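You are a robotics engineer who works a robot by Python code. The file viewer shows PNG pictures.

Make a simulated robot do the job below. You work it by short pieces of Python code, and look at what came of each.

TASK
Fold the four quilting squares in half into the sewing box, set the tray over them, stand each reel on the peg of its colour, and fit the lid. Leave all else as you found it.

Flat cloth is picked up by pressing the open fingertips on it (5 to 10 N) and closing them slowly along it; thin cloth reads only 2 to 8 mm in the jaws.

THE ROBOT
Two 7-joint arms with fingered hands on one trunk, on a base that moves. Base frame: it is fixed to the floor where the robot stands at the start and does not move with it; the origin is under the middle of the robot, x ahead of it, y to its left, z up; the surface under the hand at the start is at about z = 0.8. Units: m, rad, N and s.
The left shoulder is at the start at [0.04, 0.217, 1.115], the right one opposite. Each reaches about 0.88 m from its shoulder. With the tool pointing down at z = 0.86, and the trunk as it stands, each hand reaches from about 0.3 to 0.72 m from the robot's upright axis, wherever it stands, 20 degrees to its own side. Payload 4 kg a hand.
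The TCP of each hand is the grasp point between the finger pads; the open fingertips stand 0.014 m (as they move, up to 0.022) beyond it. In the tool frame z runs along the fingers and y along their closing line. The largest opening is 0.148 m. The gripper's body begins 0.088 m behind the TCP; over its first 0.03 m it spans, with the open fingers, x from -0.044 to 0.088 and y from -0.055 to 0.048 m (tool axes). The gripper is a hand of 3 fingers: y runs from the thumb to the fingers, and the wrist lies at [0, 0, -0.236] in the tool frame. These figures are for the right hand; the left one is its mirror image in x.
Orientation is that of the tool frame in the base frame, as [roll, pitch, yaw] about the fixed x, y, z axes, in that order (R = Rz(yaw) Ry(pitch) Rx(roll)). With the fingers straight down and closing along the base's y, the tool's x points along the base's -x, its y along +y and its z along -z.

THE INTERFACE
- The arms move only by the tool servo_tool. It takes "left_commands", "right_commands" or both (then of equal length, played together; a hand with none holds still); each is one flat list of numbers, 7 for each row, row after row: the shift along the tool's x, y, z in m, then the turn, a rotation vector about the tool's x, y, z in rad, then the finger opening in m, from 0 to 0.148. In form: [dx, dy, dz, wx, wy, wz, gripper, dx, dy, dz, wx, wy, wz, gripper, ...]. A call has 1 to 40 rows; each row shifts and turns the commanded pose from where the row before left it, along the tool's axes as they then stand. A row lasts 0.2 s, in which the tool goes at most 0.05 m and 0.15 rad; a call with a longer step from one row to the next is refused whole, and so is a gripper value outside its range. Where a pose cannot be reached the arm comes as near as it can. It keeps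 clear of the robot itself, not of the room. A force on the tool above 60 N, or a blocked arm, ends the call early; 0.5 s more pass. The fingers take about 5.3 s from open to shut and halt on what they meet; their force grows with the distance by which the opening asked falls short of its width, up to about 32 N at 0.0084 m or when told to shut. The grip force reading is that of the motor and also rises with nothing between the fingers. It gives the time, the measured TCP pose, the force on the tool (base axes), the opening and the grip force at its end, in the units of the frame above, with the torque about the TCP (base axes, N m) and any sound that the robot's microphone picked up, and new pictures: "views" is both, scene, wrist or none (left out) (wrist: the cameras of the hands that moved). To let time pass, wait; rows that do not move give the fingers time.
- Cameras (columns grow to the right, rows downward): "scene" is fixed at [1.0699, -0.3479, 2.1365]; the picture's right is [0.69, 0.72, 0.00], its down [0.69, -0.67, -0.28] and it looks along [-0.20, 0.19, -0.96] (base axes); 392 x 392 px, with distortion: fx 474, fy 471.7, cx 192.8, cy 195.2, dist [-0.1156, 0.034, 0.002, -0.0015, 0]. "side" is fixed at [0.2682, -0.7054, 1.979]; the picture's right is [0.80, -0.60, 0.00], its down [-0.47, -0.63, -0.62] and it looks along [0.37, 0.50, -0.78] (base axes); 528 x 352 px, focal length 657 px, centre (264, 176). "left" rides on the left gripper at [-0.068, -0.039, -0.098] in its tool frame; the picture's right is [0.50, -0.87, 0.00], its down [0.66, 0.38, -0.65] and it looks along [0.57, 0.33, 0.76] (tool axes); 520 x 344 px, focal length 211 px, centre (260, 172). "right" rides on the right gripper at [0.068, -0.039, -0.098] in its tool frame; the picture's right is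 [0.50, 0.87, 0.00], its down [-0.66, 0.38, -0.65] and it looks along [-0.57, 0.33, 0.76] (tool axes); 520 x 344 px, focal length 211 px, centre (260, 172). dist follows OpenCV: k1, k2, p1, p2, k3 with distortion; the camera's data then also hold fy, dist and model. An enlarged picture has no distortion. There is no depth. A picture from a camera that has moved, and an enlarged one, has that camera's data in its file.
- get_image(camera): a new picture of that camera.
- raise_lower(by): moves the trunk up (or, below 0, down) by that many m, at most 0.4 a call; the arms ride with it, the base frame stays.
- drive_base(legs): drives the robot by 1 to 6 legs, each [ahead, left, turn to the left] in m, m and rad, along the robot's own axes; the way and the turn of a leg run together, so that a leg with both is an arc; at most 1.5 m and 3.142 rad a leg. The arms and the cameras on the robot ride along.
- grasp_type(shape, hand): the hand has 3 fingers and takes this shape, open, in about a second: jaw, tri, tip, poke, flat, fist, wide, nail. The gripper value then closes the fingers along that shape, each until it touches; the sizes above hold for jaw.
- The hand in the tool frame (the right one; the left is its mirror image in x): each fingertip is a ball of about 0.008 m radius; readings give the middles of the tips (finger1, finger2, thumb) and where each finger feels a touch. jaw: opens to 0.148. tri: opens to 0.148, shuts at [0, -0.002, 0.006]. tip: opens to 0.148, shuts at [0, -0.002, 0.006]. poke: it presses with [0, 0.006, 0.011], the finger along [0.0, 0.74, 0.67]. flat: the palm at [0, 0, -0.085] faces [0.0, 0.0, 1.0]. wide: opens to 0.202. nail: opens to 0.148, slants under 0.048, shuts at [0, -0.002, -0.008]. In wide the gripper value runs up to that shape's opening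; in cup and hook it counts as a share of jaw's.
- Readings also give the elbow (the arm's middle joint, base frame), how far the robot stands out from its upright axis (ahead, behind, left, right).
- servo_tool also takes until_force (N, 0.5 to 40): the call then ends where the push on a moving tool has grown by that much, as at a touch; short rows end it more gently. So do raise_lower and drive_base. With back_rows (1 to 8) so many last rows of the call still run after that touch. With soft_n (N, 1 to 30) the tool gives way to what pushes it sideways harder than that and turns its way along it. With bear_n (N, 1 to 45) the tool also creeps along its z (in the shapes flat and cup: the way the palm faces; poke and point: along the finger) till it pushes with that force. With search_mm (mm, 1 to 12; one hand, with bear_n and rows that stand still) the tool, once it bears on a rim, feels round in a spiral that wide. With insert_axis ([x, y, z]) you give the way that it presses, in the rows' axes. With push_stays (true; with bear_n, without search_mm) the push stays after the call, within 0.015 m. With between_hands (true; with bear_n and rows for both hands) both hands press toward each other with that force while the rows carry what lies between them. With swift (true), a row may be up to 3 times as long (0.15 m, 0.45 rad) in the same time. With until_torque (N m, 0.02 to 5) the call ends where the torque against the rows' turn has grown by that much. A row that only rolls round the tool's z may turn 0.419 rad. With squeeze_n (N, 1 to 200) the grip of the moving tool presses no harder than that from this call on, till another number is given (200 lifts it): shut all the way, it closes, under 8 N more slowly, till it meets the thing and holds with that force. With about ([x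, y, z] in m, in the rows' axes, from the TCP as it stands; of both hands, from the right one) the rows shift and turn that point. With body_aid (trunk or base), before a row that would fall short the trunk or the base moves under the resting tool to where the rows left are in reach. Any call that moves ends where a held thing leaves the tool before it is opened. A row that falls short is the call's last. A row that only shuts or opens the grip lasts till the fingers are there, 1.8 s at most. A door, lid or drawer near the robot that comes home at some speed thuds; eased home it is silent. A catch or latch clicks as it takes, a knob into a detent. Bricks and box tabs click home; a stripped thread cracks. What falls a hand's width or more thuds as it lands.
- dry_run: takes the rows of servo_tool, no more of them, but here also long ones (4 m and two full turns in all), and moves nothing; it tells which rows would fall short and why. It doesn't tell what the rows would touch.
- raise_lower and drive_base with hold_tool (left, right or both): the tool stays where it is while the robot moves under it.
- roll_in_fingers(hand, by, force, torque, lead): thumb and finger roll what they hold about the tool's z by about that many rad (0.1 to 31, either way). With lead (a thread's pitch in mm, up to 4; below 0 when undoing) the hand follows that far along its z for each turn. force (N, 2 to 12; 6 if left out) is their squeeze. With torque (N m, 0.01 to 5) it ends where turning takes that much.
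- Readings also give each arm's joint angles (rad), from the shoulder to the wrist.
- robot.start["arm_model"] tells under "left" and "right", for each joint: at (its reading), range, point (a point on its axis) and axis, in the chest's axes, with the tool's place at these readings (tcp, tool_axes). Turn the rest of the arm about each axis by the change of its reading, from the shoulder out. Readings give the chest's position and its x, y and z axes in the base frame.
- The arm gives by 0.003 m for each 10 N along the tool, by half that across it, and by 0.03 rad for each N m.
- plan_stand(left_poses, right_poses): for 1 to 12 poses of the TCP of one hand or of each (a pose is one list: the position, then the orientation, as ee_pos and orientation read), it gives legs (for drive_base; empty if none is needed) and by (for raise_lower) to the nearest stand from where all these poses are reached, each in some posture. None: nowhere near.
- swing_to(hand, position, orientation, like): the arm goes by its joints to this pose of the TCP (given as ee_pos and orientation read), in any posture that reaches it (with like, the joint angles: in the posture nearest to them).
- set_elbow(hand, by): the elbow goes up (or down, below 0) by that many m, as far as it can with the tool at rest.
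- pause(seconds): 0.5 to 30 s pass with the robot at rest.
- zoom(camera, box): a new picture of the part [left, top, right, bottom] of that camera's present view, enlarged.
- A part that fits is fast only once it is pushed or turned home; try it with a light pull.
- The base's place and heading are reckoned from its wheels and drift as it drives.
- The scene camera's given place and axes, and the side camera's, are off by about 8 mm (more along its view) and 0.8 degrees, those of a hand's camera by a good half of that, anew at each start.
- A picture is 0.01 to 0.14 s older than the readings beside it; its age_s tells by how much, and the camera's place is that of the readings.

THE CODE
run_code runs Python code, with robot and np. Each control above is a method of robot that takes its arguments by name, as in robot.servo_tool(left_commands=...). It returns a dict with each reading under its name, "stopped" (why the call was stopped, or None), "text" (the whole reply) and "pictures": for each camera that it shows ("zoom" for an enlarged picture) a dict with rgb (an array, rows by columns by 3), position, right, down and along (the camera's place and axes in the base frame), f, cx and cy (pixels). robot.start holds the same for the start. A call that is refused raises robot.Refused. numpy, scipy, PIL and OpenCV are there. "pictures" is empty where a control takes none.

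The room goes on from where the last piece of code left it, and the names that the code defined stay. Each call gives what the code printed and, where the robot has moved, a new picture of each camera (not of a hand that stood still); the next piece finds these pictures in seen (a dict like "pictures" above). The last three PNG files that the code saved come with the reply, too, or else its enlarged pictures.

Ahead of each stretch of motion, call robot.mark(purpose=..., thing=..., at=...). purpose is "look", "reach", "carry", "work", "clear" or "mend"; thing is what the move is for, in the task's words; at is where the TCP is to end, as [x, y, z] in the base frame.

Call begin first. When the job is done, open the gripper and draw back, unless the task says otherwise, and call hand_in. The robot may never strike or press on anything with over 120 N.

Request:
begin()

```text
The code runs in /workdir/runs/start0.
time: 0.0
left_ee_pos: [0.4895, 0.3814, 0.9751]
left_orientation: [-3.14, -0.002, -3.142]
left_wrist_force: [0.0, 0.0, 0.0]
left_wrist_torque: [0.0, 0.0, 0.0]
left_grip_width: 0.1478
left_gripper_force: 0.1
left_shape: jaw
left_fingertips: [[-0.0714, 0.0408, 0.0064], [0.071, 0.041, 0.0067], [-0.0004, -0.0824, 0.0066]]
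left_joint angles: [1.742, 1.038, -1.499, 1.653, -2.258, 2.225, -1.733]
left_elbow: [0.248, 0.516, 1.153]
right_ee_pos: [0.4344, -0.1259, 1.0312]
right_orientation: [-3.142, -0.002, 3.14]
right_wrist_force: [0.0, 0.0, 0.0]
right_wrist_torque: [0.0, 0.0, 0.0]
right_grip_width: 0.1478
right_gripper_force: 0.1
right_shape: jaw
right_fingertips: [[0.0711, 0.0407, 0.0063], [-0.071, 0.0407, 0.0064], [-0.0006, -0.0822, 0.0052]]
right_joint angles: [1.822, 0.564, -1.395, 1.902, -2.066, 2.239, 2.162]
right_elbow: [0.353, -0.387, 1.2]
trunk travel left (down, up): [-0.285, 0.221]
robot x, y, heading: [0.0014, -0.0001, -0.004]
stands out: [0.58, 0.28, 0.59, 0.45]
chest position: [0.0049, 0.001, 1.1138]
chest axes: [[1.0, 0.0, -0.0044], [0.0, 1.0, -0.0009], [0.0044, 0.0009, 1.0]]
at 0 s; pictures: scene, right, left, side
```

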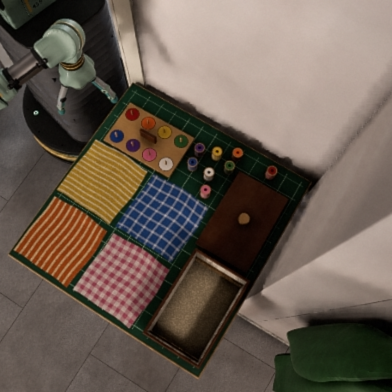

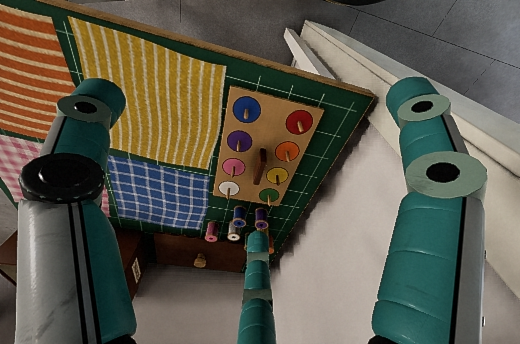

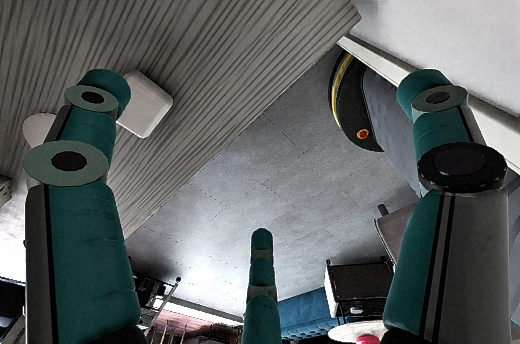

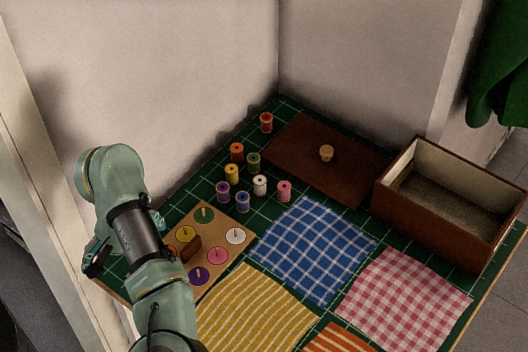

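```python
import os, json
print(robot.start.keys())
print(robot.start['text'] if 'text' in robot.start else '')
for k,v in robot.start['pictures'].items():
    print(k, {a:(b if a!='rgb' else b.shape) for a,b in v.items()})
print(robot.start['arm_model'])
r=robot.zoom(camera='scene', box=[0,60,330,390])
print(r['text'])
r=robot.zoom(camera='side', box=[130,70,528,352])
print(r['text'])
print(os.listdir('.'))
```

```text
dict_keys(['stopped', 'text', 'time', 'left_ee_pos', 'left_orientation', 'left_wrist_force', 'left_wrist_torque', 'left_grip_width', 'left_gripper_force', 'left_shape', 'left_fingertips', 'left_joint angles', 'left_elbow', 'right_ee_pos', 'right_orientation', 'right_wrist_force', 'right_wrist_torque', 'right_grip_width', 'right_gripper_force', 'right_shape', 'right_fingertips', 'right_joint angles', 'right_elbow', 'trunk travel left (down, up)', 'robot x, y, heading', 'stands out', 'chest position', 'chest axes', 'pictures', 'arm_model'])
time: 0.0
left_ee_pos: [0.4895, 0.3814, 0.9751]
left_orientation: [-3.14, -0.002, -3.142]
left_wrist_force: [0.0, 0.0, 0.0]
left_wrist_torque: [0.0, 0.0, 0.0]
left_grip_width: 0.1478
left_gripper_force: 0.1
left_shape: jaw
left_fingertips: [[-0.0714, 0.0408, 0.0064], [0.071, 0.041, 0.0067], [-0.0004, -0.0824, 0.0066]]
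left_joint angles: [1.742, 1.038, -1.499, 1.653, -2.258, 2.225, -1.733]
left_elbow: [0.248, 0.516, 1.153]
right_ee_pos: [0.4344, -0.1259, 1.0312]
right_orientation: [-3.142, -0.002, 3.14]
right_wrist_force: [0.0, 0.0, 0.0]
right_wrist_torque: [0.0, 0.0, 0.0]
right_grip_width: 0.1478
right_gripper_force: 0.1
right_shape: jaw
right_fingertips: [[0.0711, 0.0407, 0.0063], [-0.071, 0.0407, 0.0064], [-0.0006, -0.0822, 0.0052]]
right_joint angles: [1.822, 0.564, -1.395, 1.902, -2.066, 2.239, 2.162]
right_elbow: [0.353, -0.387, 1.2]
trunk travel left (down, up): [-0.285, 0.221]
robot x, y, heading: [0.0014, -0.0001, -0.004]
stands out: [0.58, 0.28, 0.59, 0.45]
chest position: [0.0049, 0.001, 1.1138]
chest axes: [[1.0, 0.0, -0.0044], [0.0, 1.0, -0.0009], [0.0044, 0.0009, 1.0]]
scene {'position': array([ 1.0699, -0.3479,  2.1365]), 'right': array([0.6937, 0.7202, 0.    ]), 'down': array([ 0.6919, -0.6665, -0.2776]), 'along': array([-0.1999,  0.1926, -0.9607]), 'f': 474.0, 'cx': 192.8, 'cy': 195.2, 'fy': 471.7, 'dist': array([-0.1156,  0.034 ,  0.002 , -0.0015,  0.    ]), 'model': 'radial', 'age_s': 0.022, 'rgb': (392, 392, 3)}
right {'position': array([ 0.3669, -0.1645,  1.1283]), 'right': array([-0.4971,  0.8677,  0.0022]), 'down': array([0.6584, 0.3755, 0.6524]), 'along': array([ 0.5652,  0.3258, -0.758 ]), 'f': 211.1, 'cx': 260.0, 'cy': 172.0, 'age_s': 0.019, 'rgb': (344, 520, 3)}
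left {'position': array([0.5583, 0.3416, 1.0725]), 'right': array([-0.4999, -0.8661,  0.0013]), 'down': array([-0.6538,  0.3784,  0.6553]), 'along': array([-0.5681,  0.3267, -0.7553]), 'f': 211.1, 'cx': 260.0, 'cy': 172.0, 'age_s': 0.03, 'rgb': (344, 520, 3)}
side {'position': array([ 0.2682, -0.7054,  1.979 ]), 'right': array([ 0.7989, -0.6014,  0.    ]), 'down': array([-0.472 , -0.627 , -0.6198]), 'along': array([ 0.3727,  0.4952, -0.7848]), 'f': 656.8, 'cx': 264.0, 'cy': 176.0, 'age_s': 0.034, 'rgb': (352, 528, 3)}
{'left': {'at': [1.74271, 1.03812, -1.49976, 1.65352, -2.25793, 2.22529, -1.73329], 'range': [[-1.15192, 2.96706], [-0.40143, 2.56563], [-2.56563, 2.56563], [0.03491, 2.51327], [-2.86234, 2.86234], [-2.86234, 2.86234], [-3.00197, 3.00197]], 'point': [[0.0351, 0.1454, 0.0011], [0.0351, 0.2155, 0.0012], [0.0898, 0.3099, 0.011], [0.2427, 0.5149, 0.0406], [0.3299, 0.4882, 0.0627], [0.479, 0.3794, 0.1027], [0.4794, 0.3794, 0.0477]], 'axis': [[0.0, -1.0, -0.0009], [-0.1754, -0.0009, 0.9845], [-0.4999, -0.8614, -0.0899], [0.2352, -0.0351, -0.9713], [-0.7893, 0.5762, -0.2119], [-0.1443, 0.8541, 0.4996], [-0.0076, -0.0006, 1.0]], 'slides': [False, False, False, False, False, False, False], 'tcp': [0.4808, 0.3795, -0.1329], 'tool_axes': [[-1.0, -0.0006, -0.0076], [-0.0006, 1.0, 0.0006], [0.0076, 0.0006, -1.0]]}, 'right': {'at': [1.82212, 0.56444, -1.39417, 1.90258, -2.06612, 2.23961, 2.16264], 'range': [[-1.15192, 2.96706], [-0.40143, 2.56563], [-2.56563, 2.56563], [0.03491, 2.51327], [-2.86234, 2.86234], [-2.86234, 2.86234], [-3.00197, 3.00197]], 'point': [[0.0351, -0.1475, 0.0008], [0.0351, -0.2176, 0.0008], [0.1246, -0.2762, 0.0241], [0.3476, -0.3881, 0.0878], [0.3908, -0.3097, 0.1162], [0.4235, -0.1283, 0.1573], [0.4239, -0.1282, 0.1023]], 'axis': [[0.0, -1.0, -0.0009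], [0.2529, 0.0009, -0.9675], [0.8174, -0.5351, 0.2132], [-0.3399, -0.1493, 0.9285], [0.1734, 0.9605, 0.2179], [-0.4776, 0.7209, -0.5022], [0.0072, 0.002, -1.0]], 'slides': [False, False, False, False, False, False, False], 'tcp': [0.4252, -0.1279, -0.0783], 'tool_axes': [[-1.0, 0.0025, -0.0071], [0.0025, 1.0, 0.002], [0.0072, 0.002, -1.0]]}}
1.15 times; it has an f, cx and cy of its own
1.25 times; it has an f, cx and cy of its own
['now.json', '.link', '.new', '.mark', '.shown', 'printed.txt', 'pics']
at 0 s; pictures: 002_zoom.png, 003_zoom.png
```

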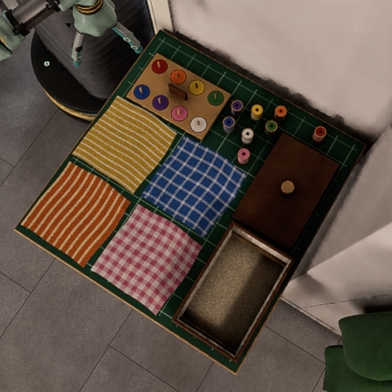

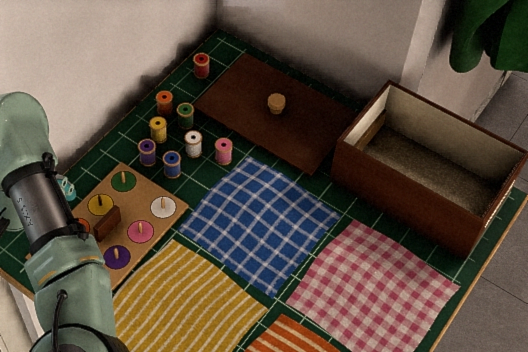

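```python
from PIL import Image, ImageDraw
import cv2
Z={}
def zoom(cam, box, name=None, scale=2, grid=True, save=True):
    r=robot.zoom(camera=cam, box=[float(b) for b in box])
    p=r['pictures']['zoom']
    if name: Z[name]=p
    if save: show(p, name or 'z', scale, grid)
    return p
def show(p, name, scale=2, grid=True, pts=None, gamma=0.75):
    im=(255*(p['rgb']/255.)**gamma).astype(np.uint8)
    im=Image.fromarray(im); im=im.resize((int(im.width*scale),int(im.height*scale)),Image.LANCZOS)
    d=ImageDraw.Draw(im)
    if grid:
        h,w=p['rgb'].shape[:2]
        for x in range(0,w,50):
            d.line([((x+.5)*scale,0),((x+.5)*scale,8)],fill=(255,255,0)); d.text((x*scale+3,8),str(x),fill=(255,255,0))
        for y in range(0,h,50):
            d.line([(0,(y+.5)*scale),(8,(y+.5)*scale)],fill=(255,255,0)); d.text((10,y*scale-4),str(y),fill=(255,255,0))
    if pts is not None:
        for q in pts:
            u,v=(np.array(q[:2])+.5)*scale
            d.line([(u-4,v),(u+4,v)],fill=(0,255,255)); d.line([(u,v-4),(u,v+4)],fill=(0,255,255))
    im.save(name+'.png')
p=zoom('scene',[135,240,275,380],'sc_box')
print({a:(b if a!='rgb' else b.shape) for a,b in p.items()})
p=zoom('scene',[100,90,200,190],'sc_tray')
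p=zoom('scene',[180,125,290,235],'sc_reels')
```

```text
{'position': array([ 1.0699, -0.3479,  2.1365]), 'right': array([0.6937, 0.7202, 0.    ]), 'down': array([ 0.6919, -0.6665, -0.2776]), 'along': array([-0.1999,  0.1926, -0.9607]), 'f': 1288.3, 'cx': 161.4, 'cy': -122.5, 'age_s': 0.022, 'rgb': (392, 392, 3)}
at 0 s; pictures: sc_box.png, sc_tray.png, sc_reels.png
```

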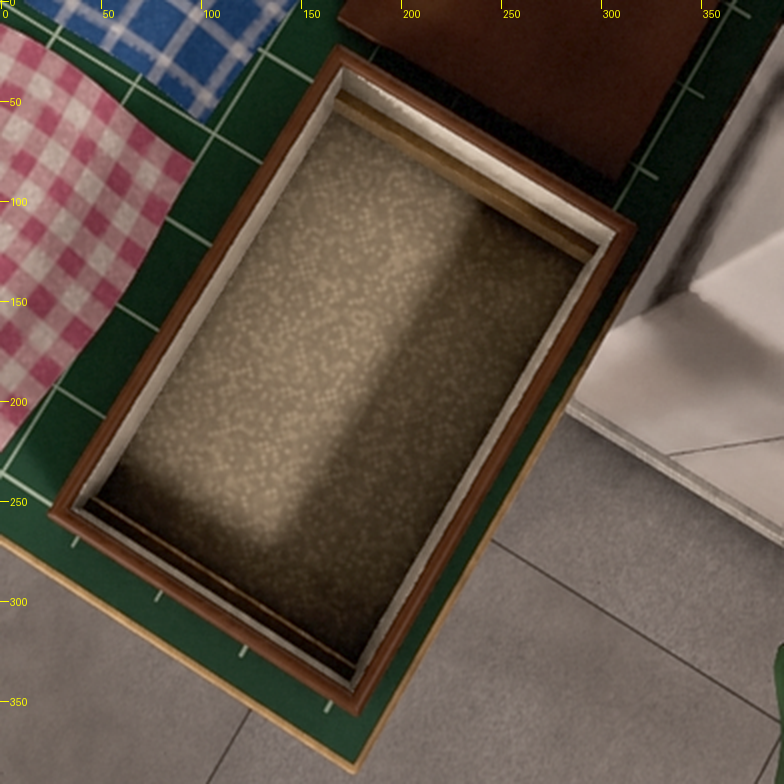

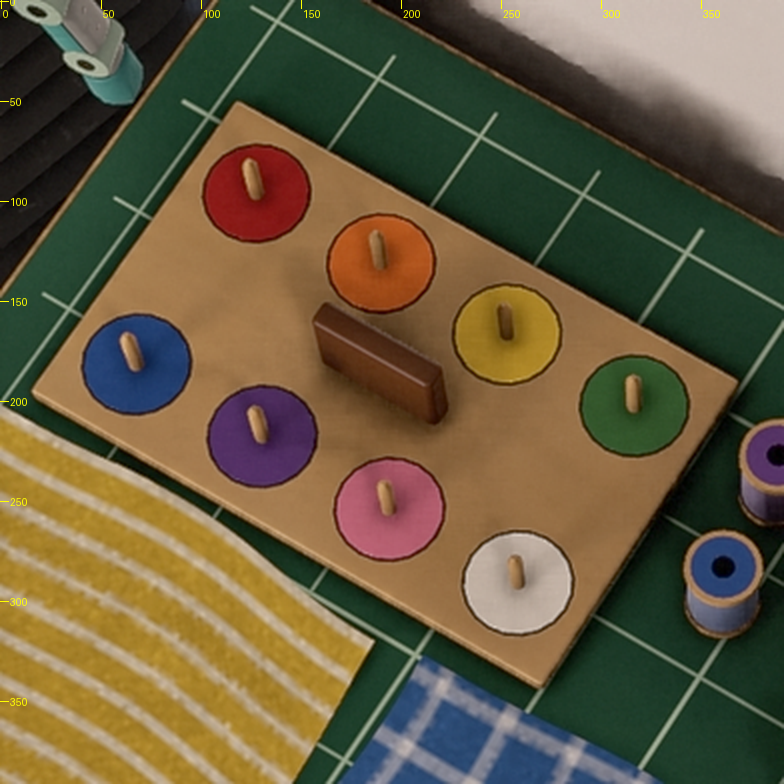

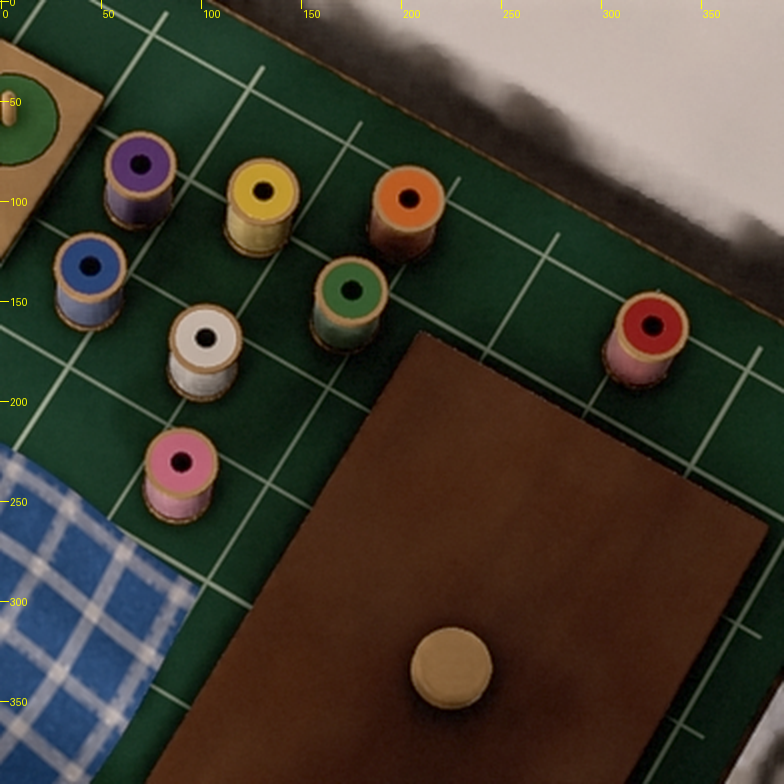

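```python
p=zoom('side',[348,130,528,290],'sd_box')
print({a:(b if a!='rgb' else b.shape) for a,b in p.items()})
p=zoom('side',[135,190,270,310],'sd_tray')
p=zoom('side',[195,100,360,220],'sd_reels')
```

```text
{'position': array([ 0.2682, -0.7054,  1.979 ]), 'right': array([ 0.7989, -0.6014,  0.    ]), 'down': array([-0.472 , -0.627 , -0.6198]), 'along': array([ 0.3727,  0.4952, -0.7848]), 'f': 1445.1, 'cx': -52.8, 'cy': 101.2, 'age_s': 0.034, 'rgb': (352, 528, 3)}
at 0 s; pictures: sd_box.png, sd_tray.png, sd_reels.png
```

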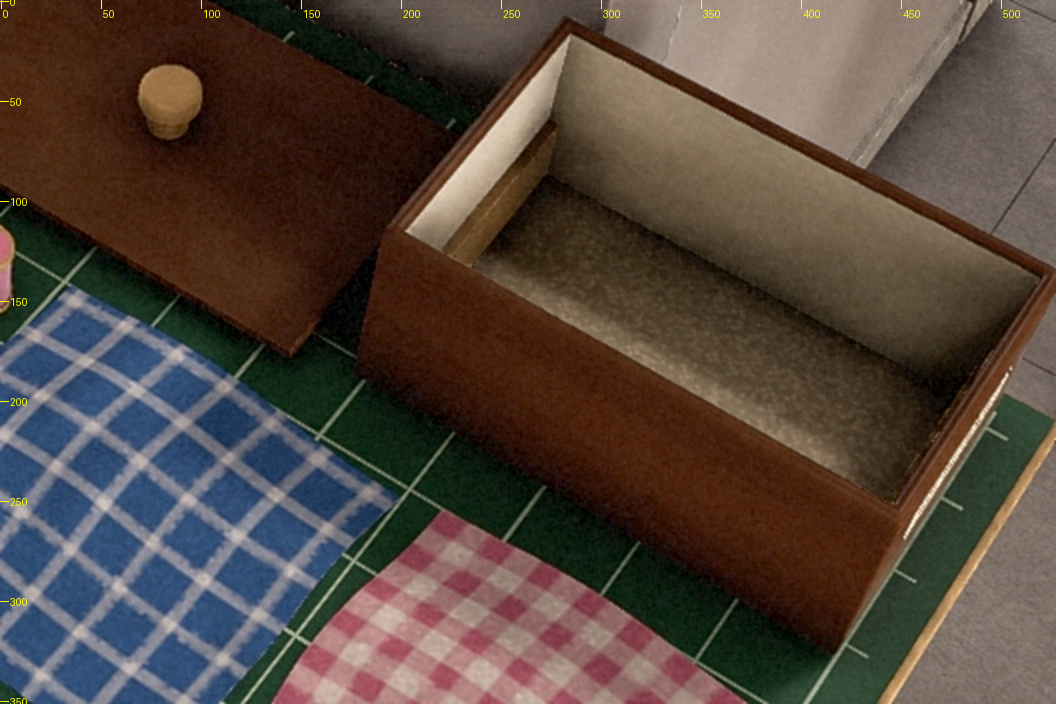

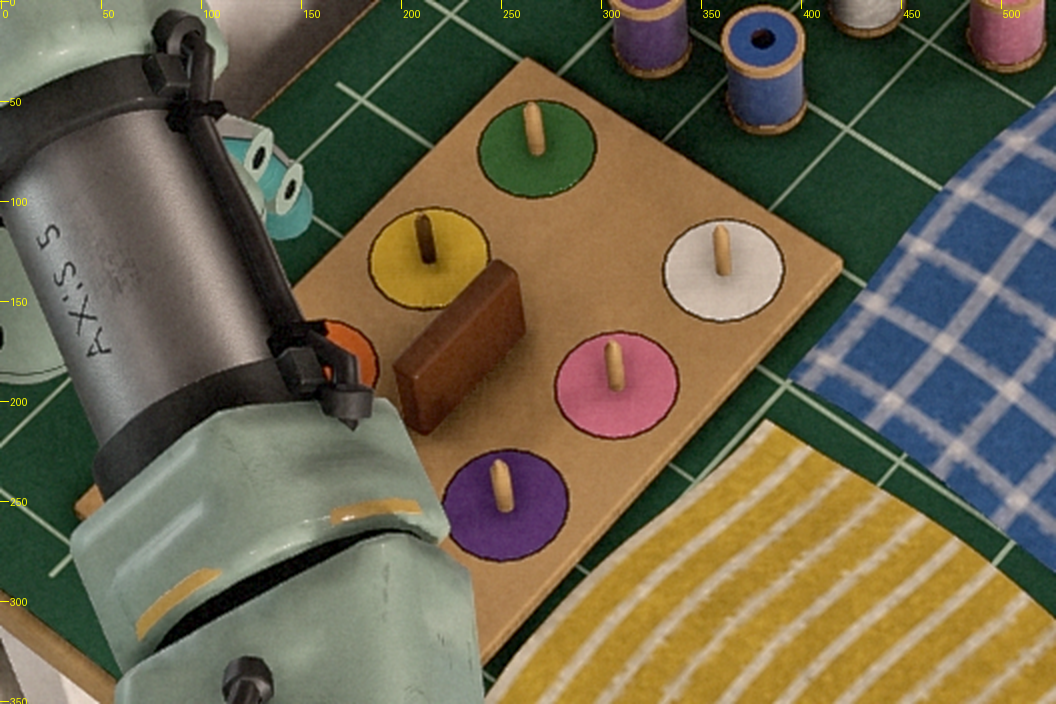

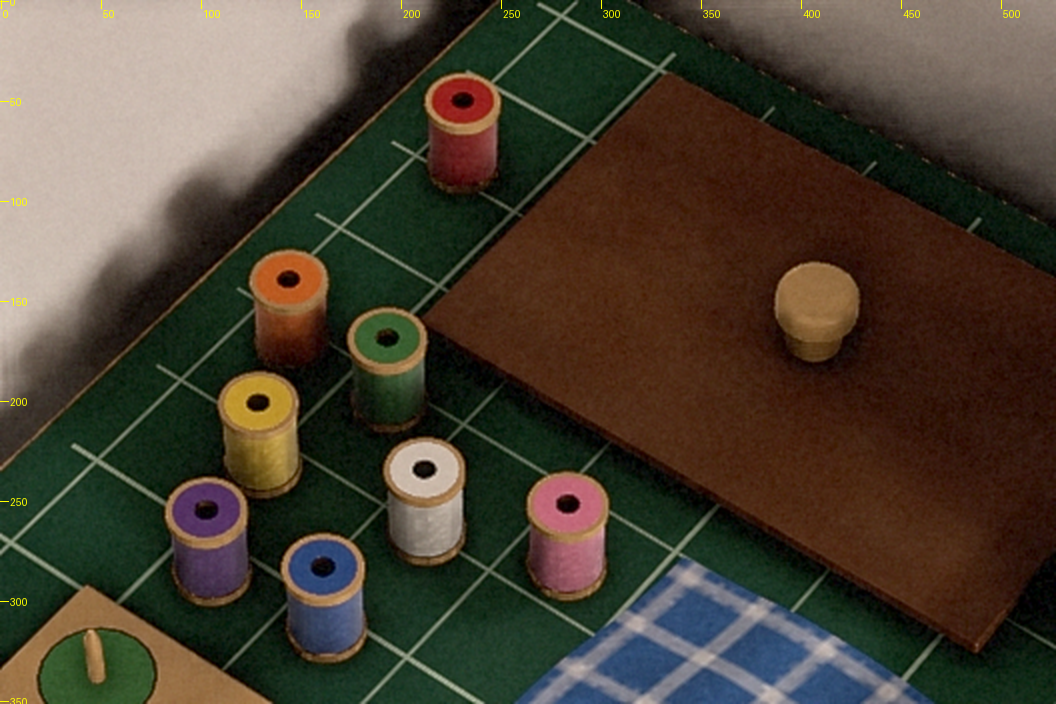

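```python
p=zoom('scene',[0,125,220,345],'sc_cloth',scale=2.6)
p=zoom('side',[190,180,480,352],'sd_cloth')
p=zoom('right',[170,60,400,290],'r_tray')
print({a:(b if a!='rgb' else b.shape) for a,b in p.items()})
```

```text
{'position': array([ 0.3669, -0.1645,  1.1283]), 'right': array([-0.4971,  0.8677,  0.0022]), 'down': array([0.6584, 0.3755, 0.6524]), 'along': array([ 0.5652,  0.3258, -0.758 ]), 'f': 315.7, 'cx': 222.6, 'cy': 167.5, 'age_s': 0.019, 'rgb': (344, 520, 3)}
at 0 s; pictures: sc_cloth.png, sd_cloth.png, r_tray.png
```

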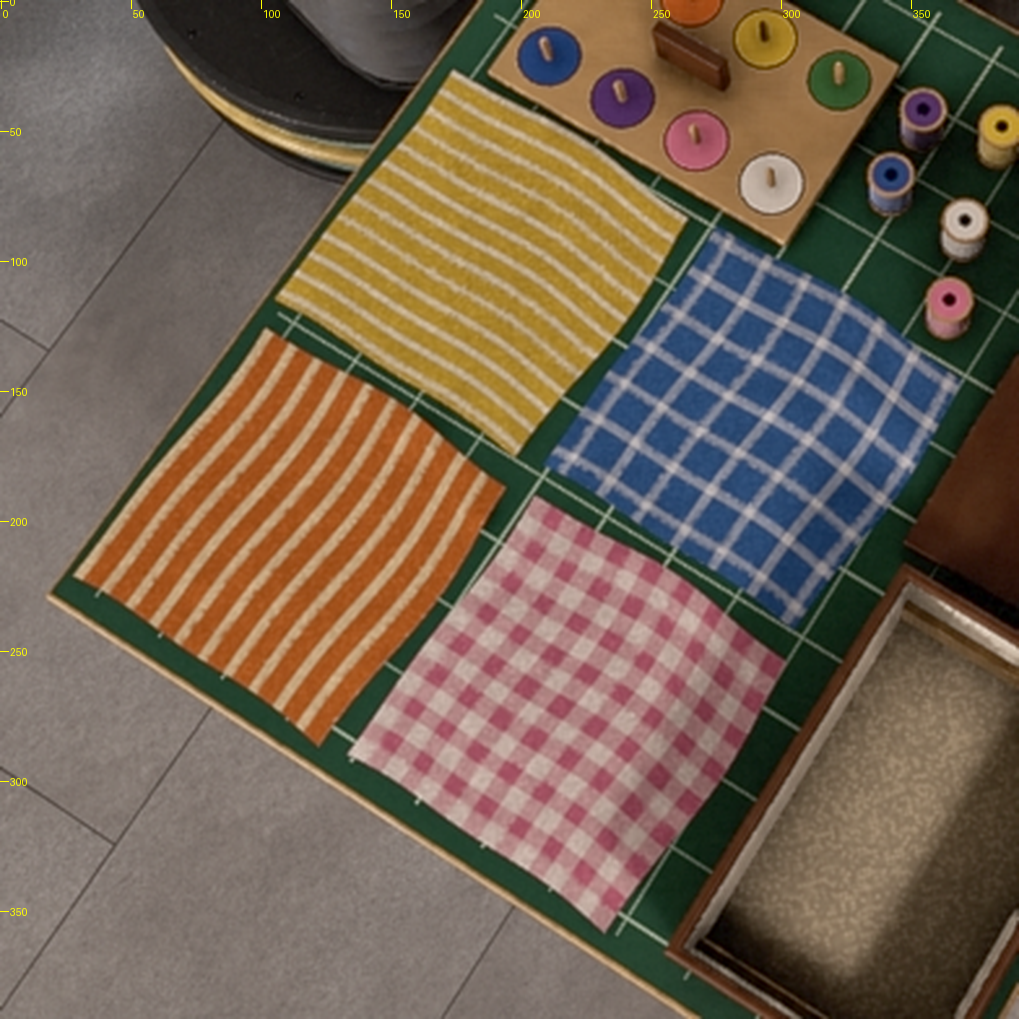

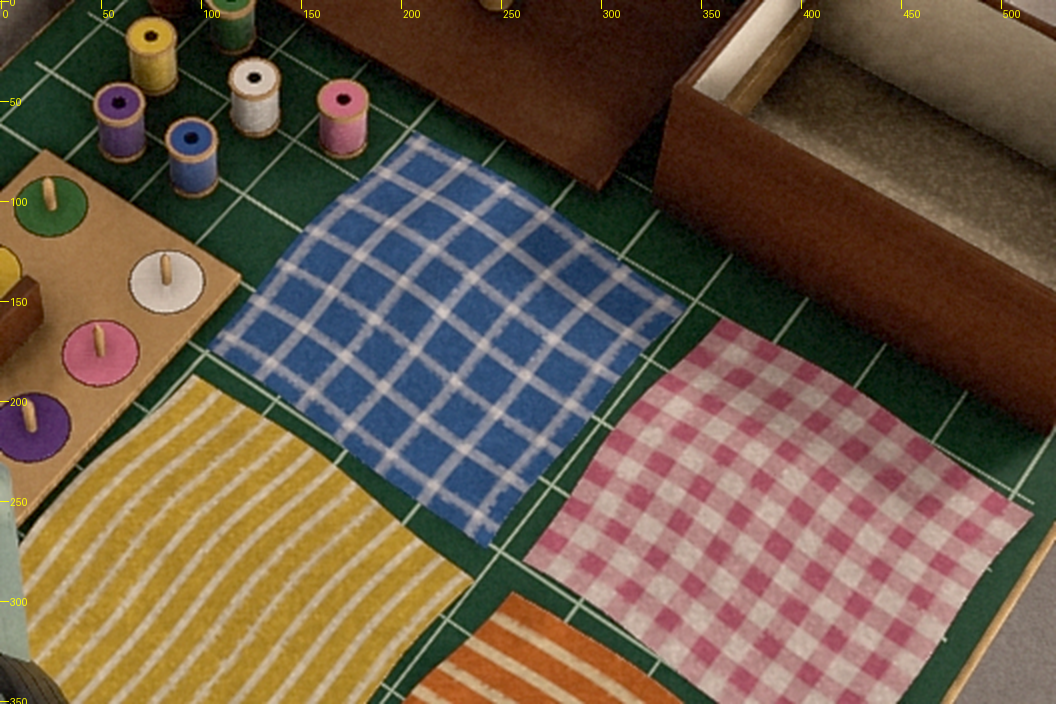

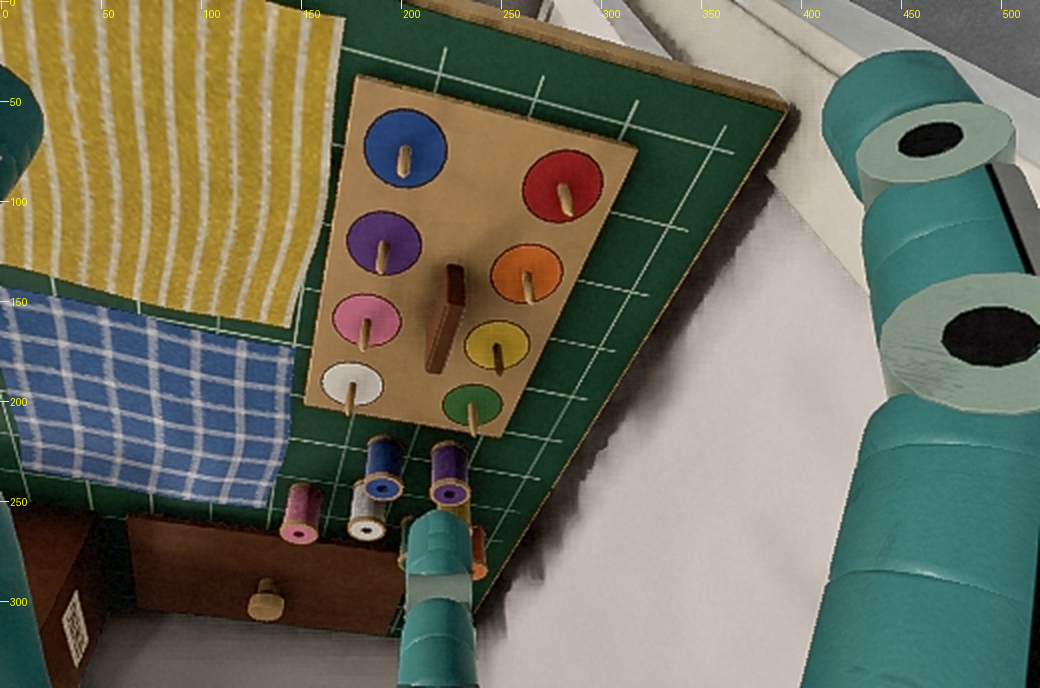

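```python
def ray(p,u,v):
    f=p['f']; fy=p.get('fy',f)
    if 'dist' in p and p['dist'] is not None:
        K=np.array([[f,0,p['cx']],[0,fy,p['cy']],[0,0,1.]])
        x,y=cv2.undistortPoints(np.array([[[u,v]]],float),K,np.array(p['dist'],float)).ravel()
    else: x,y=(u-p['cx'])/f,(v-p['cy'])/fy
    d=np.array(p['along'])+x*np.array(p['right'])+y*np.array(p['down'])
    return np.array(p['position'],float), d/np.linalg.norm(d)
def onz(p,u,v,z):
    o,d=ray(p,u,v); return o+d*(z-o[2])/d[2]
def tri(obs):
    A=np.zeros((3,3));b=np.zeros(3);R=[]
    for p,u,v in obs:
        o,d=ray(p,u,v);M=np.eye(3)-np.outer(d,d);A+=M;b+=M@o;R.append((o,M))
    X=np.linalg.solve(A,b)
    return X,[round(float(np.linalg.norm(M@(X-o))),4) for o,M in R]
def proj(p,X):
    d=np.array(X)-np.array(p['position']); z=d@np.array(p['along'])
    x,y=d@np.array(p['right'])/z,d@np.array(p['down'])/z
    if 'dist' in p and p['dist'] is not None:
        k1,k2,p1,p2,k3=p['dist']; r2=x*x+y*y; s=1+k1*r2+k2*r2**2+k3*r2**3
        x,y=x*s+2*p1*x*y+p2*(r2+2*x*x), y*s+p1*(r2+2*y*y)+2*p2*x*y
    return np.array([p['cx']+p['f']*x,p['cy']+p.get('fy',p['f'])*y])
np.set_printoptions(precision=4,suppress=True,linewidth=160)
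SC={'sc_cloth':2.6}
F={
'trayA':{'sc_tray':(238,101),'r_tray':(637,148)},
'trayB':{'sc_tray':(739,381),'sd_tray':(527,57),'r_tray':(501,436)},
'trayC':{'sc_tray':(541,686),'sd_tray':(843,261),'r_tray':(305,403)},
'trayD':{'sc_tray':(33,390),'r_tray':(356,75)},
'cgreen':{'sc_tray':(635,405),'sd_tray':(537,148),'r_tray':(472,404)},
'cwhite':{'sc_tray':(518,582),'sd_tray':(723,270),'r_tray':(352,384)},
'cpink':{'sc_tray':(390,509),'sd_tray':(617,385),'r_tray':(367,320)},
'cpurple':{'sc_tray':(262,436),'sd_tray':(506,505),'r_tray':(384,243)},
'cblue':{'sc_tray':(137,364),'r_tray':(405,148)},
'cred':{'sc_tray':(257,193),'r_tray':(562,186)},
'corange':{'sc_tray':(381,263),'r_tray':(527,273)},
'cyellow':{'sc_tray':(507,334),'sd_tray':(429,258),'r_tray':(497,344)},
'rpurple':{'sc_reels':(141,164),'sd_reels':(206,510),'r_tray':(450,494)},
'rblue':{'sc_reels':(90,266),'sd_reels':(323,567),'r_tray':(383,488)},
'rwhite':{'sc_reels':(206,338),'sd_reels':(424,469),'r_tray':(367,530)},
'rpink':{'sc_reels':(181,462),'sd_reels':(568,504),'r_tray':(298,534)},
'ryellow':{'sc_reels':(263,191),'sd_reels':(258,403)},
'rorange':{'sc_reels':(409,198),'sd_reels':(288,279)},
'rgreen':{'sc_reels':(351,290),'sd_reels':(388,337)},
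'rred':{'sc_reels':(653,326),'sd_reels':(463,100)},
'knob':{'sc_reels':(452,664),'sd_reels':(818,292),'r_tray':(265,607)},
'lid1':{'sc_reels':(421,332),'sd_reels':(425,317)},
'lid2':{'sc_reels':(769,525),'sd_reels':(665,71)},
'lid3':{'sc_box':(338,17),'sd_reels':(975,646),'r_tray':(127,517)},
'box1':{'sc_box':(338,44),'sd_box':(385,227)},
'box2':{'sc_box':(636,226),'sd_box':(567,16)},
'box3':{'sc_box':(357,711),'sd_box':(1058,270)},
'box4':{'sc_box':(49,514),'sd_box':(901,518)},
'bin1':{'sc_box':(343,68),'sd_box':(405,231)},
'bin2':{'sc_box':(615,234),'sd_box':(570,35)},
'bin3':{'sc_box':(353,686),'sd_box':(1042,277)},
'bin4':{'sc_box':(73,508),'sd_box':(895,502)},
'ledge2':{'sc_box':(597,249),'sd_box':(552,121)},
'blue1':{'sc_cloth':(718,226),'sd_cloth':(208,347),'r_tray':(294,347)},
'blue2':{'sc_cloth':(963,378),'sd_cloth':(414,131),'r_tray':(270,507)},
'blue3':{'sc_cloth':(795,628),'sd_cloth':(686,310)},
'blue4':{'sc_cloth':(545,466),'sd_cloth':(487,548)},
'yel2':{'sc_cloth':(688,218),'sd_cloth':(196,376),'r_tray':(291,327)},
'yel3':{'sc_cloth':(515,456),'sd_cloth':(473,579)},
'yel1':{'sc_cloth':(453,70),'r_tray':(345,17)},
'pink1':{'sc_cloth':(535,495),'sd_cloth':(524,561)},
'pink2':{'sc_cloth':(786,660),'sd_cloth':(722,317)},
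'pink3':{'sc_cloth':(606,932),'sd_cloth':(1033,515)},
'or2':{'sc_cloth':(505,486),'sd_cloth':(513,591)},
}
for k,o in F.items():
    X,e=tri([(Z[n],uv[0]/SC.get(n,2),uv[1]/SC.get(n,2)) for n,uv in o.items()])
    print(k,X,e)
```

```text
trayA [ 0.4406 -0.01    0.8126] [0.0041, 0.0041]
trayB [0.6686 0.0518 0.8175] [0.0066, 0.0043, 0.0051]
trayC [ 0.7084 -0.09    0.8167] [0.0058, 0.0042, 0.005]
trayD [ 0.4793 -0.1519  0.8105] [0.0024, 0.0024]
cgreen [0.6484 0.0148 0.8184] [0.0059, 0.0041, 0.0044]
cwhite [ 0.6717 -0.0685  0.8188] [0.0052, 0.0038, 0.0043]
cpink [ 0.6151 -0.0838  0.8173] [0.0049, 0.0032, 0.0042]
cpurple [ 0.5581 -0.0995  0.8167] [0.0043, 0.0028, 0.004]
cblue [ 0.4998 -0.1149  0.813 ] [0.0032, 0.0032]
cred [ 0.477  -0.0317  0.814 ] [0.0041, 0.0041]
corange [ 0.5336 -0.0164  0.8149] [0.0046, 0.0046]
cyellow [ 0.5915 -0.0007  0.8175] [0.0057, 0.0035, 0.0044]
rpurple [0.711  0.0321 0.8504] [0.0067, 0.0045, 0.0048]
rblue [ 0.7296 -0.0144  0.8503] [0.0065, 0.0047, 0.005]
rwhite [ 0.7851 -0.0015  0.8511] [0.0071, 0.0053, 0.0053]
rpink [ 0.8168 -0.0466  0.8519] [0.0066, 0.0055, 0.005]
ryellow [0.7556 0.0539 0.8615] [0.0046, 0.0046]
rorange [0.7992 0.0948 0.8632] [0.0052, 0.0052]
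rgreen [0.8117 0.0483 0.8649] [0.0045, 0.0045]
rred [0.9067 0.1254 0.8676] [0.0059, 0.0059]
knob [ 0.9526 -0.0268  0.852 ] [0.0079, 0.0093, 0.0064]
lid1 [0.8399 0.063  0.8425] [0.0046, 0.0046]
lid2 [0.9946 0.1056 0.8456] [0.0059, 0.0059]
lid3 [ 0.9069 -0.1709  0.8256] [0.0067, 0.0061, 0.0058]
box1 [ 0.9275 -0.2002  0.9468] [0.0014, 0.0014]
box2 [ 1.082  -0.1608  0.9507] [0.0017, 0.0017]
box3 [ 1.1437 -0.3989  0.9544] [0.001, 0.001]
box4 [ 0.9912 -0.4412  0.9495] [0.002, 0.002]
bin1 [ 0.9364 -0.2053  0.9419] [0.0019, 0.0019]
bin2 [ 1.0776 -0.169   0.947 ] [0.0024, 0.0024]
bin3 [ 1.136  -0.3949  0.9522] [0.0028, 0.0028]
bin4 [ 0.9969 -0.4328  0.9467] [0.0029, 0.0029]
ledge2 [ 1.0772 -0.1718  0.8865] [0.0019, 0.0019]
blue1 [ 0.6674 -0.1137  0.8103] [0.0043, 0.0041, 0.0038]
blue2 [ 0.854  -0.0673  0.812 ] [0.0076, 0.0065, 0.0067]
blue3 [ 0.8961 -0.2635  0.8282] [0.0002, 0.0002]
blue4 [ 0.7121 -0.3069  0.8229] [0.0005, 0.0005]
yel2 [ 0.6504 -0.1238  0.811 ] [0.005, 0.004, 0.0051]
yel3 [ 0.6943 -0.3164  0.8236] [0.0006, 0.0006]
yel1 [ 0.4594 -0.1676  0.8045] [0.0028, 0.0028]
pink1 [ 0.7222 -0.3243  0.8239] [0.0011, 0.0011]
pink2 [ 0.907  -0.2809  0.8322] [0.0, 0.0]
pink3 [ 0.951  -0.4684  0.8339] [0.0027, 0.0027]
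or2 [ 0.7055 -0.3343  0.8259] [0.0014, 0.0014]
at 0 s; pictures: none, as the robot has not moved
```

```python
p=zoom('right',[200,0,440,150],'r_leg')
show(robot.start['pictures']['left'],'l0',scale=2)
show(robot.start['pictures']['scene'],'s0',scale=2.6)
```

```text
at 0 s; pictures: r_leg.png, l0.png, s0.png
```

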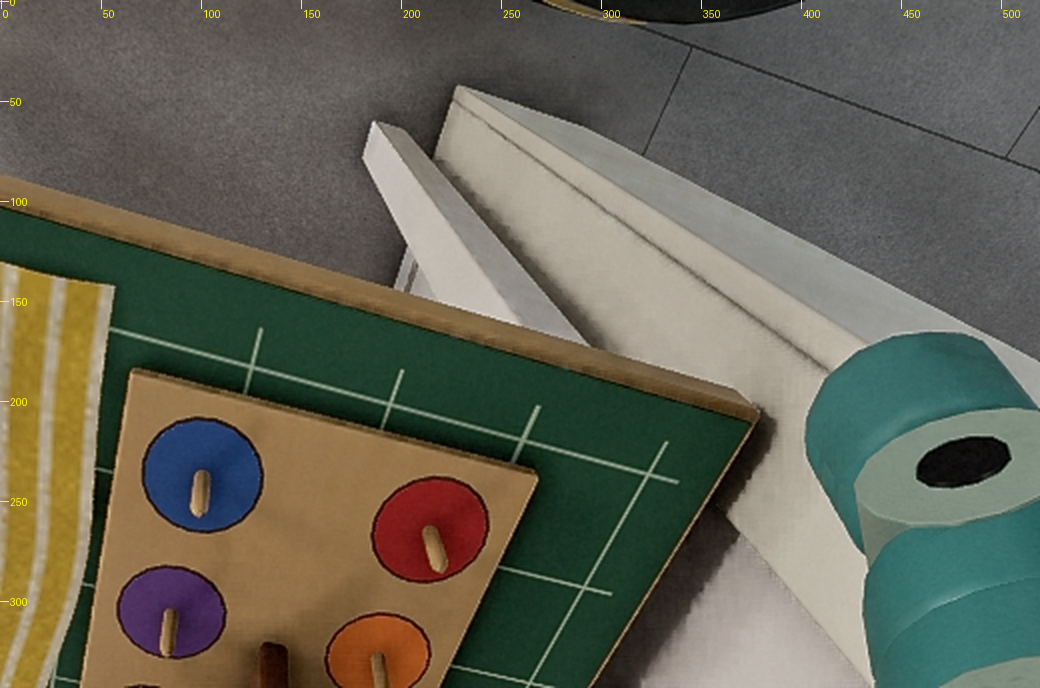

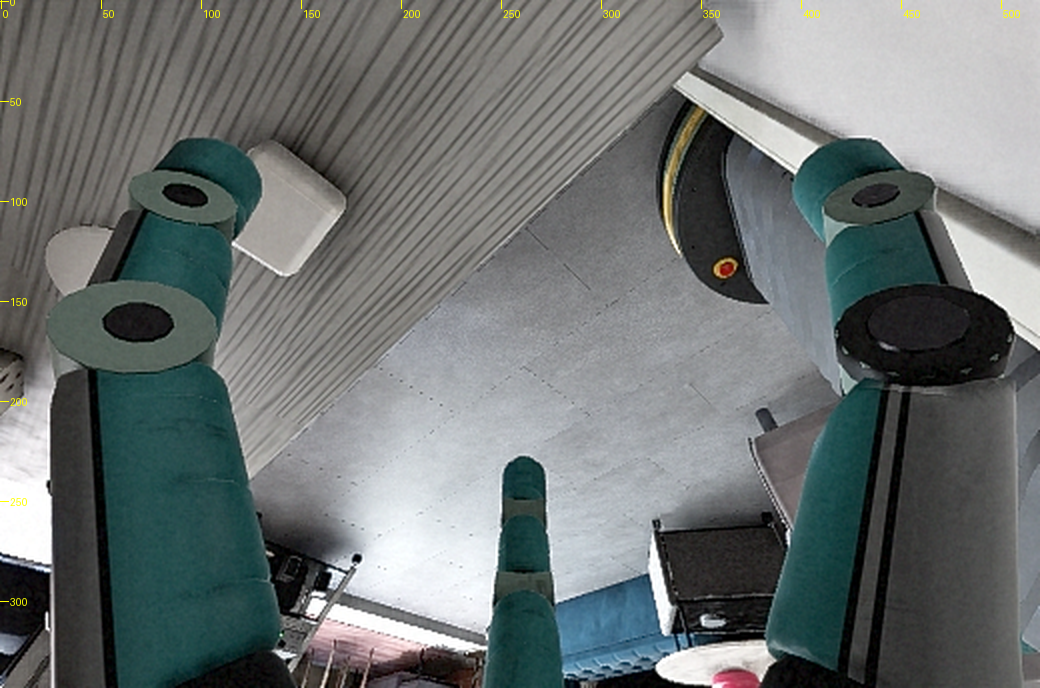

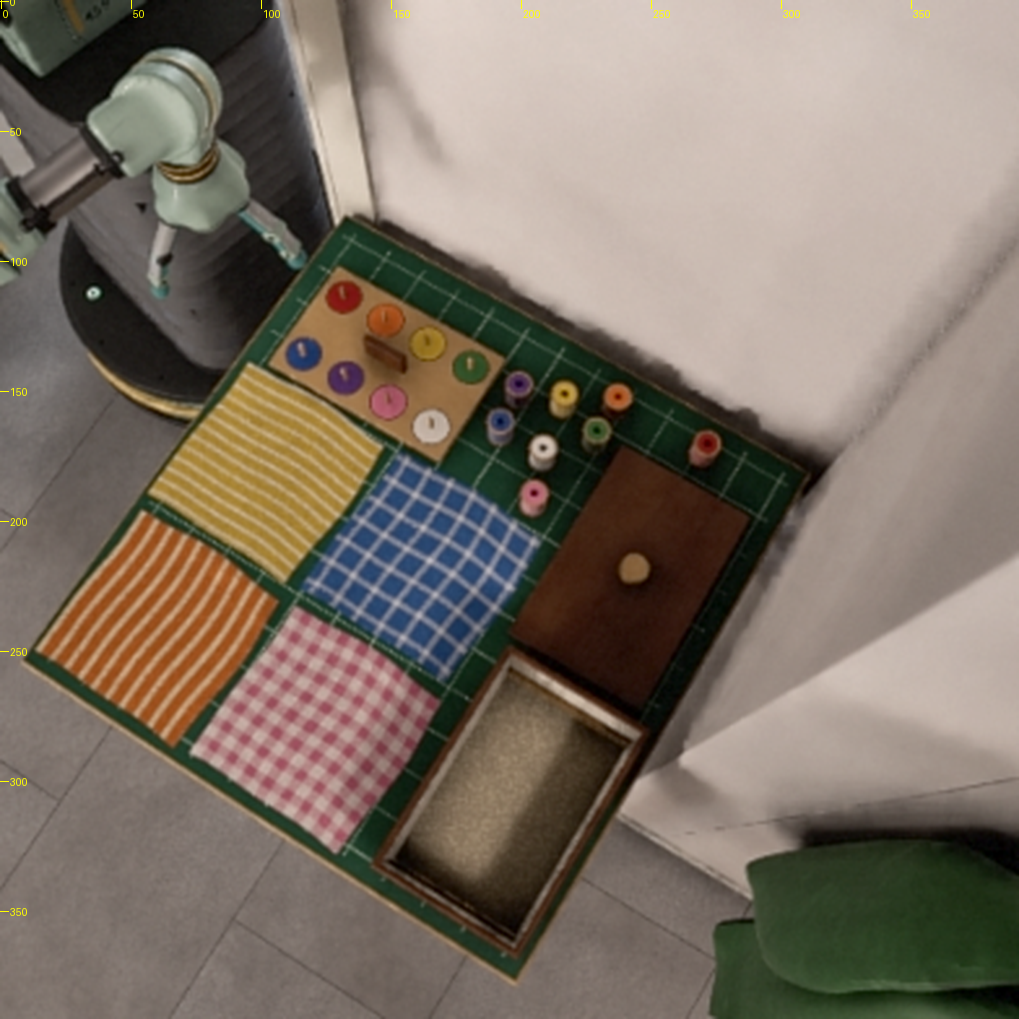

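```python
def big(cam, box, fac=4.0):
    """stitch enlargements into one undistorted picture of focal fac*f0"""
    W,H={'scene':(392,392),'side':(528,352),'left':(520,344),'right':(520,344)}[cam]
    tw,th=W/fac*0.92,H/fac*0.92
    nx=max(1,int(np.ceil((box[2]-box[0])/(tw*0.85)))); ny=max(1,int(np.ceil((box[3]-box[1])/(th*0.85))))
    xs=np.linspace(box[0],box[2]-tw,nx) if nx>1 else [(box[0]+box[2]-tw)/2]
    ys=np.linspace(box[1],box[3]-th,ny) if ny>1 else [(box[1]+box[3]-th)/2]
    T=[]
    for y in ys:
        for x in xs:
            x=float(np.clip(x,0,W-tw));y=float(np.clip(y,0,H-th))
            T.append(robot.zoom(camera=cam,box=[x,y,x+tw,y+th])['pictures']['zoom'])
    f0={'scene':474.,'side':656.8,'left':211.1,'right':211.1}[cam]; f=f0*fac
    x0=min(-t['cx']/t['f'] for t in T); x1=max((W-t['cx'])/t['f'] for t in T)
    y0=min(-t['cy']/t['f'] for t in T); y1=max((H-t['cy'])/t['f'] for t in T)
    w,h=int((x1-x0)*f),int((y1-y0)*f); cx,cy=-x0*f,-y0*f
    acc=np.zeros((h,w,3),np.float32); wt=np.zeros((h,w),np.float32)
    wy,wx=np.mgrid[0:H,0:W]; ww=(np.minimum(np.minimum(wx+1,W-wx),np.minimum(wy+1,H-wy)).astype(np.float32))**2
    for t in T:
        s=t['f']/f   # dst -> src, pixel-edge convention
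        M=np.array([[s,0,t['cx']-0.5+s*(0.5-cx)],[0,s,t['cy']-0.5+s*(0.5-cy)]])
        a=cv2.warpAffine(t['rgb'].astype(np.float32),M,(w,h),flags=cv2.INTER_CUBIC|cv2.WARP_INVERSE_MAP,borderMode=cv2.BORDER_REPLICATE)
        b=cv2.warpAffine(ww,M,(w,h),flags=cv2.INTER_LINEAR|cv2.WARP_INVERSE_MAP)
        acc+=a*b[...,None]; wt+=b
    rgb=np.clip(acc/np.maximum(wt,1e-6)[...,None],0,255).astype(np.uint8)
    p={k:T[0][k] for k in ('position','right','down','along')}; p.update(f=f,cx=cx,cy=cy,rgb=rgb)
    return p
import time
t0=time.time()
B0={}
B0['scene']=big('scene',[0,10,330,390],5); print(time.time()-t0)
B0['side']=big('side',[60,80,528,352],4); print(time.time()-t0)
B0['right']=big('right',[0,0,520,344],4); print(time.time()-t0)
for k in B0: print(k,B0[k]['rgb'].shape)
def ortho(p,z,org,ang,ext,res=0.001):
    # ext=(u0,u1,v0,v1); picture: columns = u, rows = -v
    u=np.arange(ext[0],ext[1],res)+res/2; v=np.arange(ext[3],ext[2],-res)-res/2
    U,V=np.meshgrid(u,v); c,s=np.cos(ang),np.sin(ang)
    P=np.stack([org[0]+c*U-s*V,org[1]+s*U+c*V,np.full_like(U,z)],-1)-np.array(p['position'])
    d=P@np.array(p['along']); d=np.where(d>1e-3,d,np.nan)
    mx=np.nan_to_num(p['cx']+p['f']*(P@np.array(p['right']))/d-0.5,nan=-9); my=np.nan_to_num(p['cy']+p['f']*(P@np.array(p['down']))/d-0.5,nan=-9)
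    return cv2.remap(p['rgb'],mx.astype(np.float32),my.astype(np.float32),cv2.INTER_CUBIC)
for k in B0:
    im=ortho(B0[k],0.805,(0.39,0.03),np.radians(15),(-0.05,0.75,-0.7,0.06),0.00075)
    Image.fromarray((255*(im/255.)**0.7).astype(np.uint8)).save(f'o_{k}.png')
```

```text
14.108352661132812
19.840412378311157
31.483265161514282
scene (1978, 1711, 3)
side (1087, 1872, 3)
right (1376, 2080, 3)
at 0 s; pictures: o_scene.png, o_side.png, o_right.png
```

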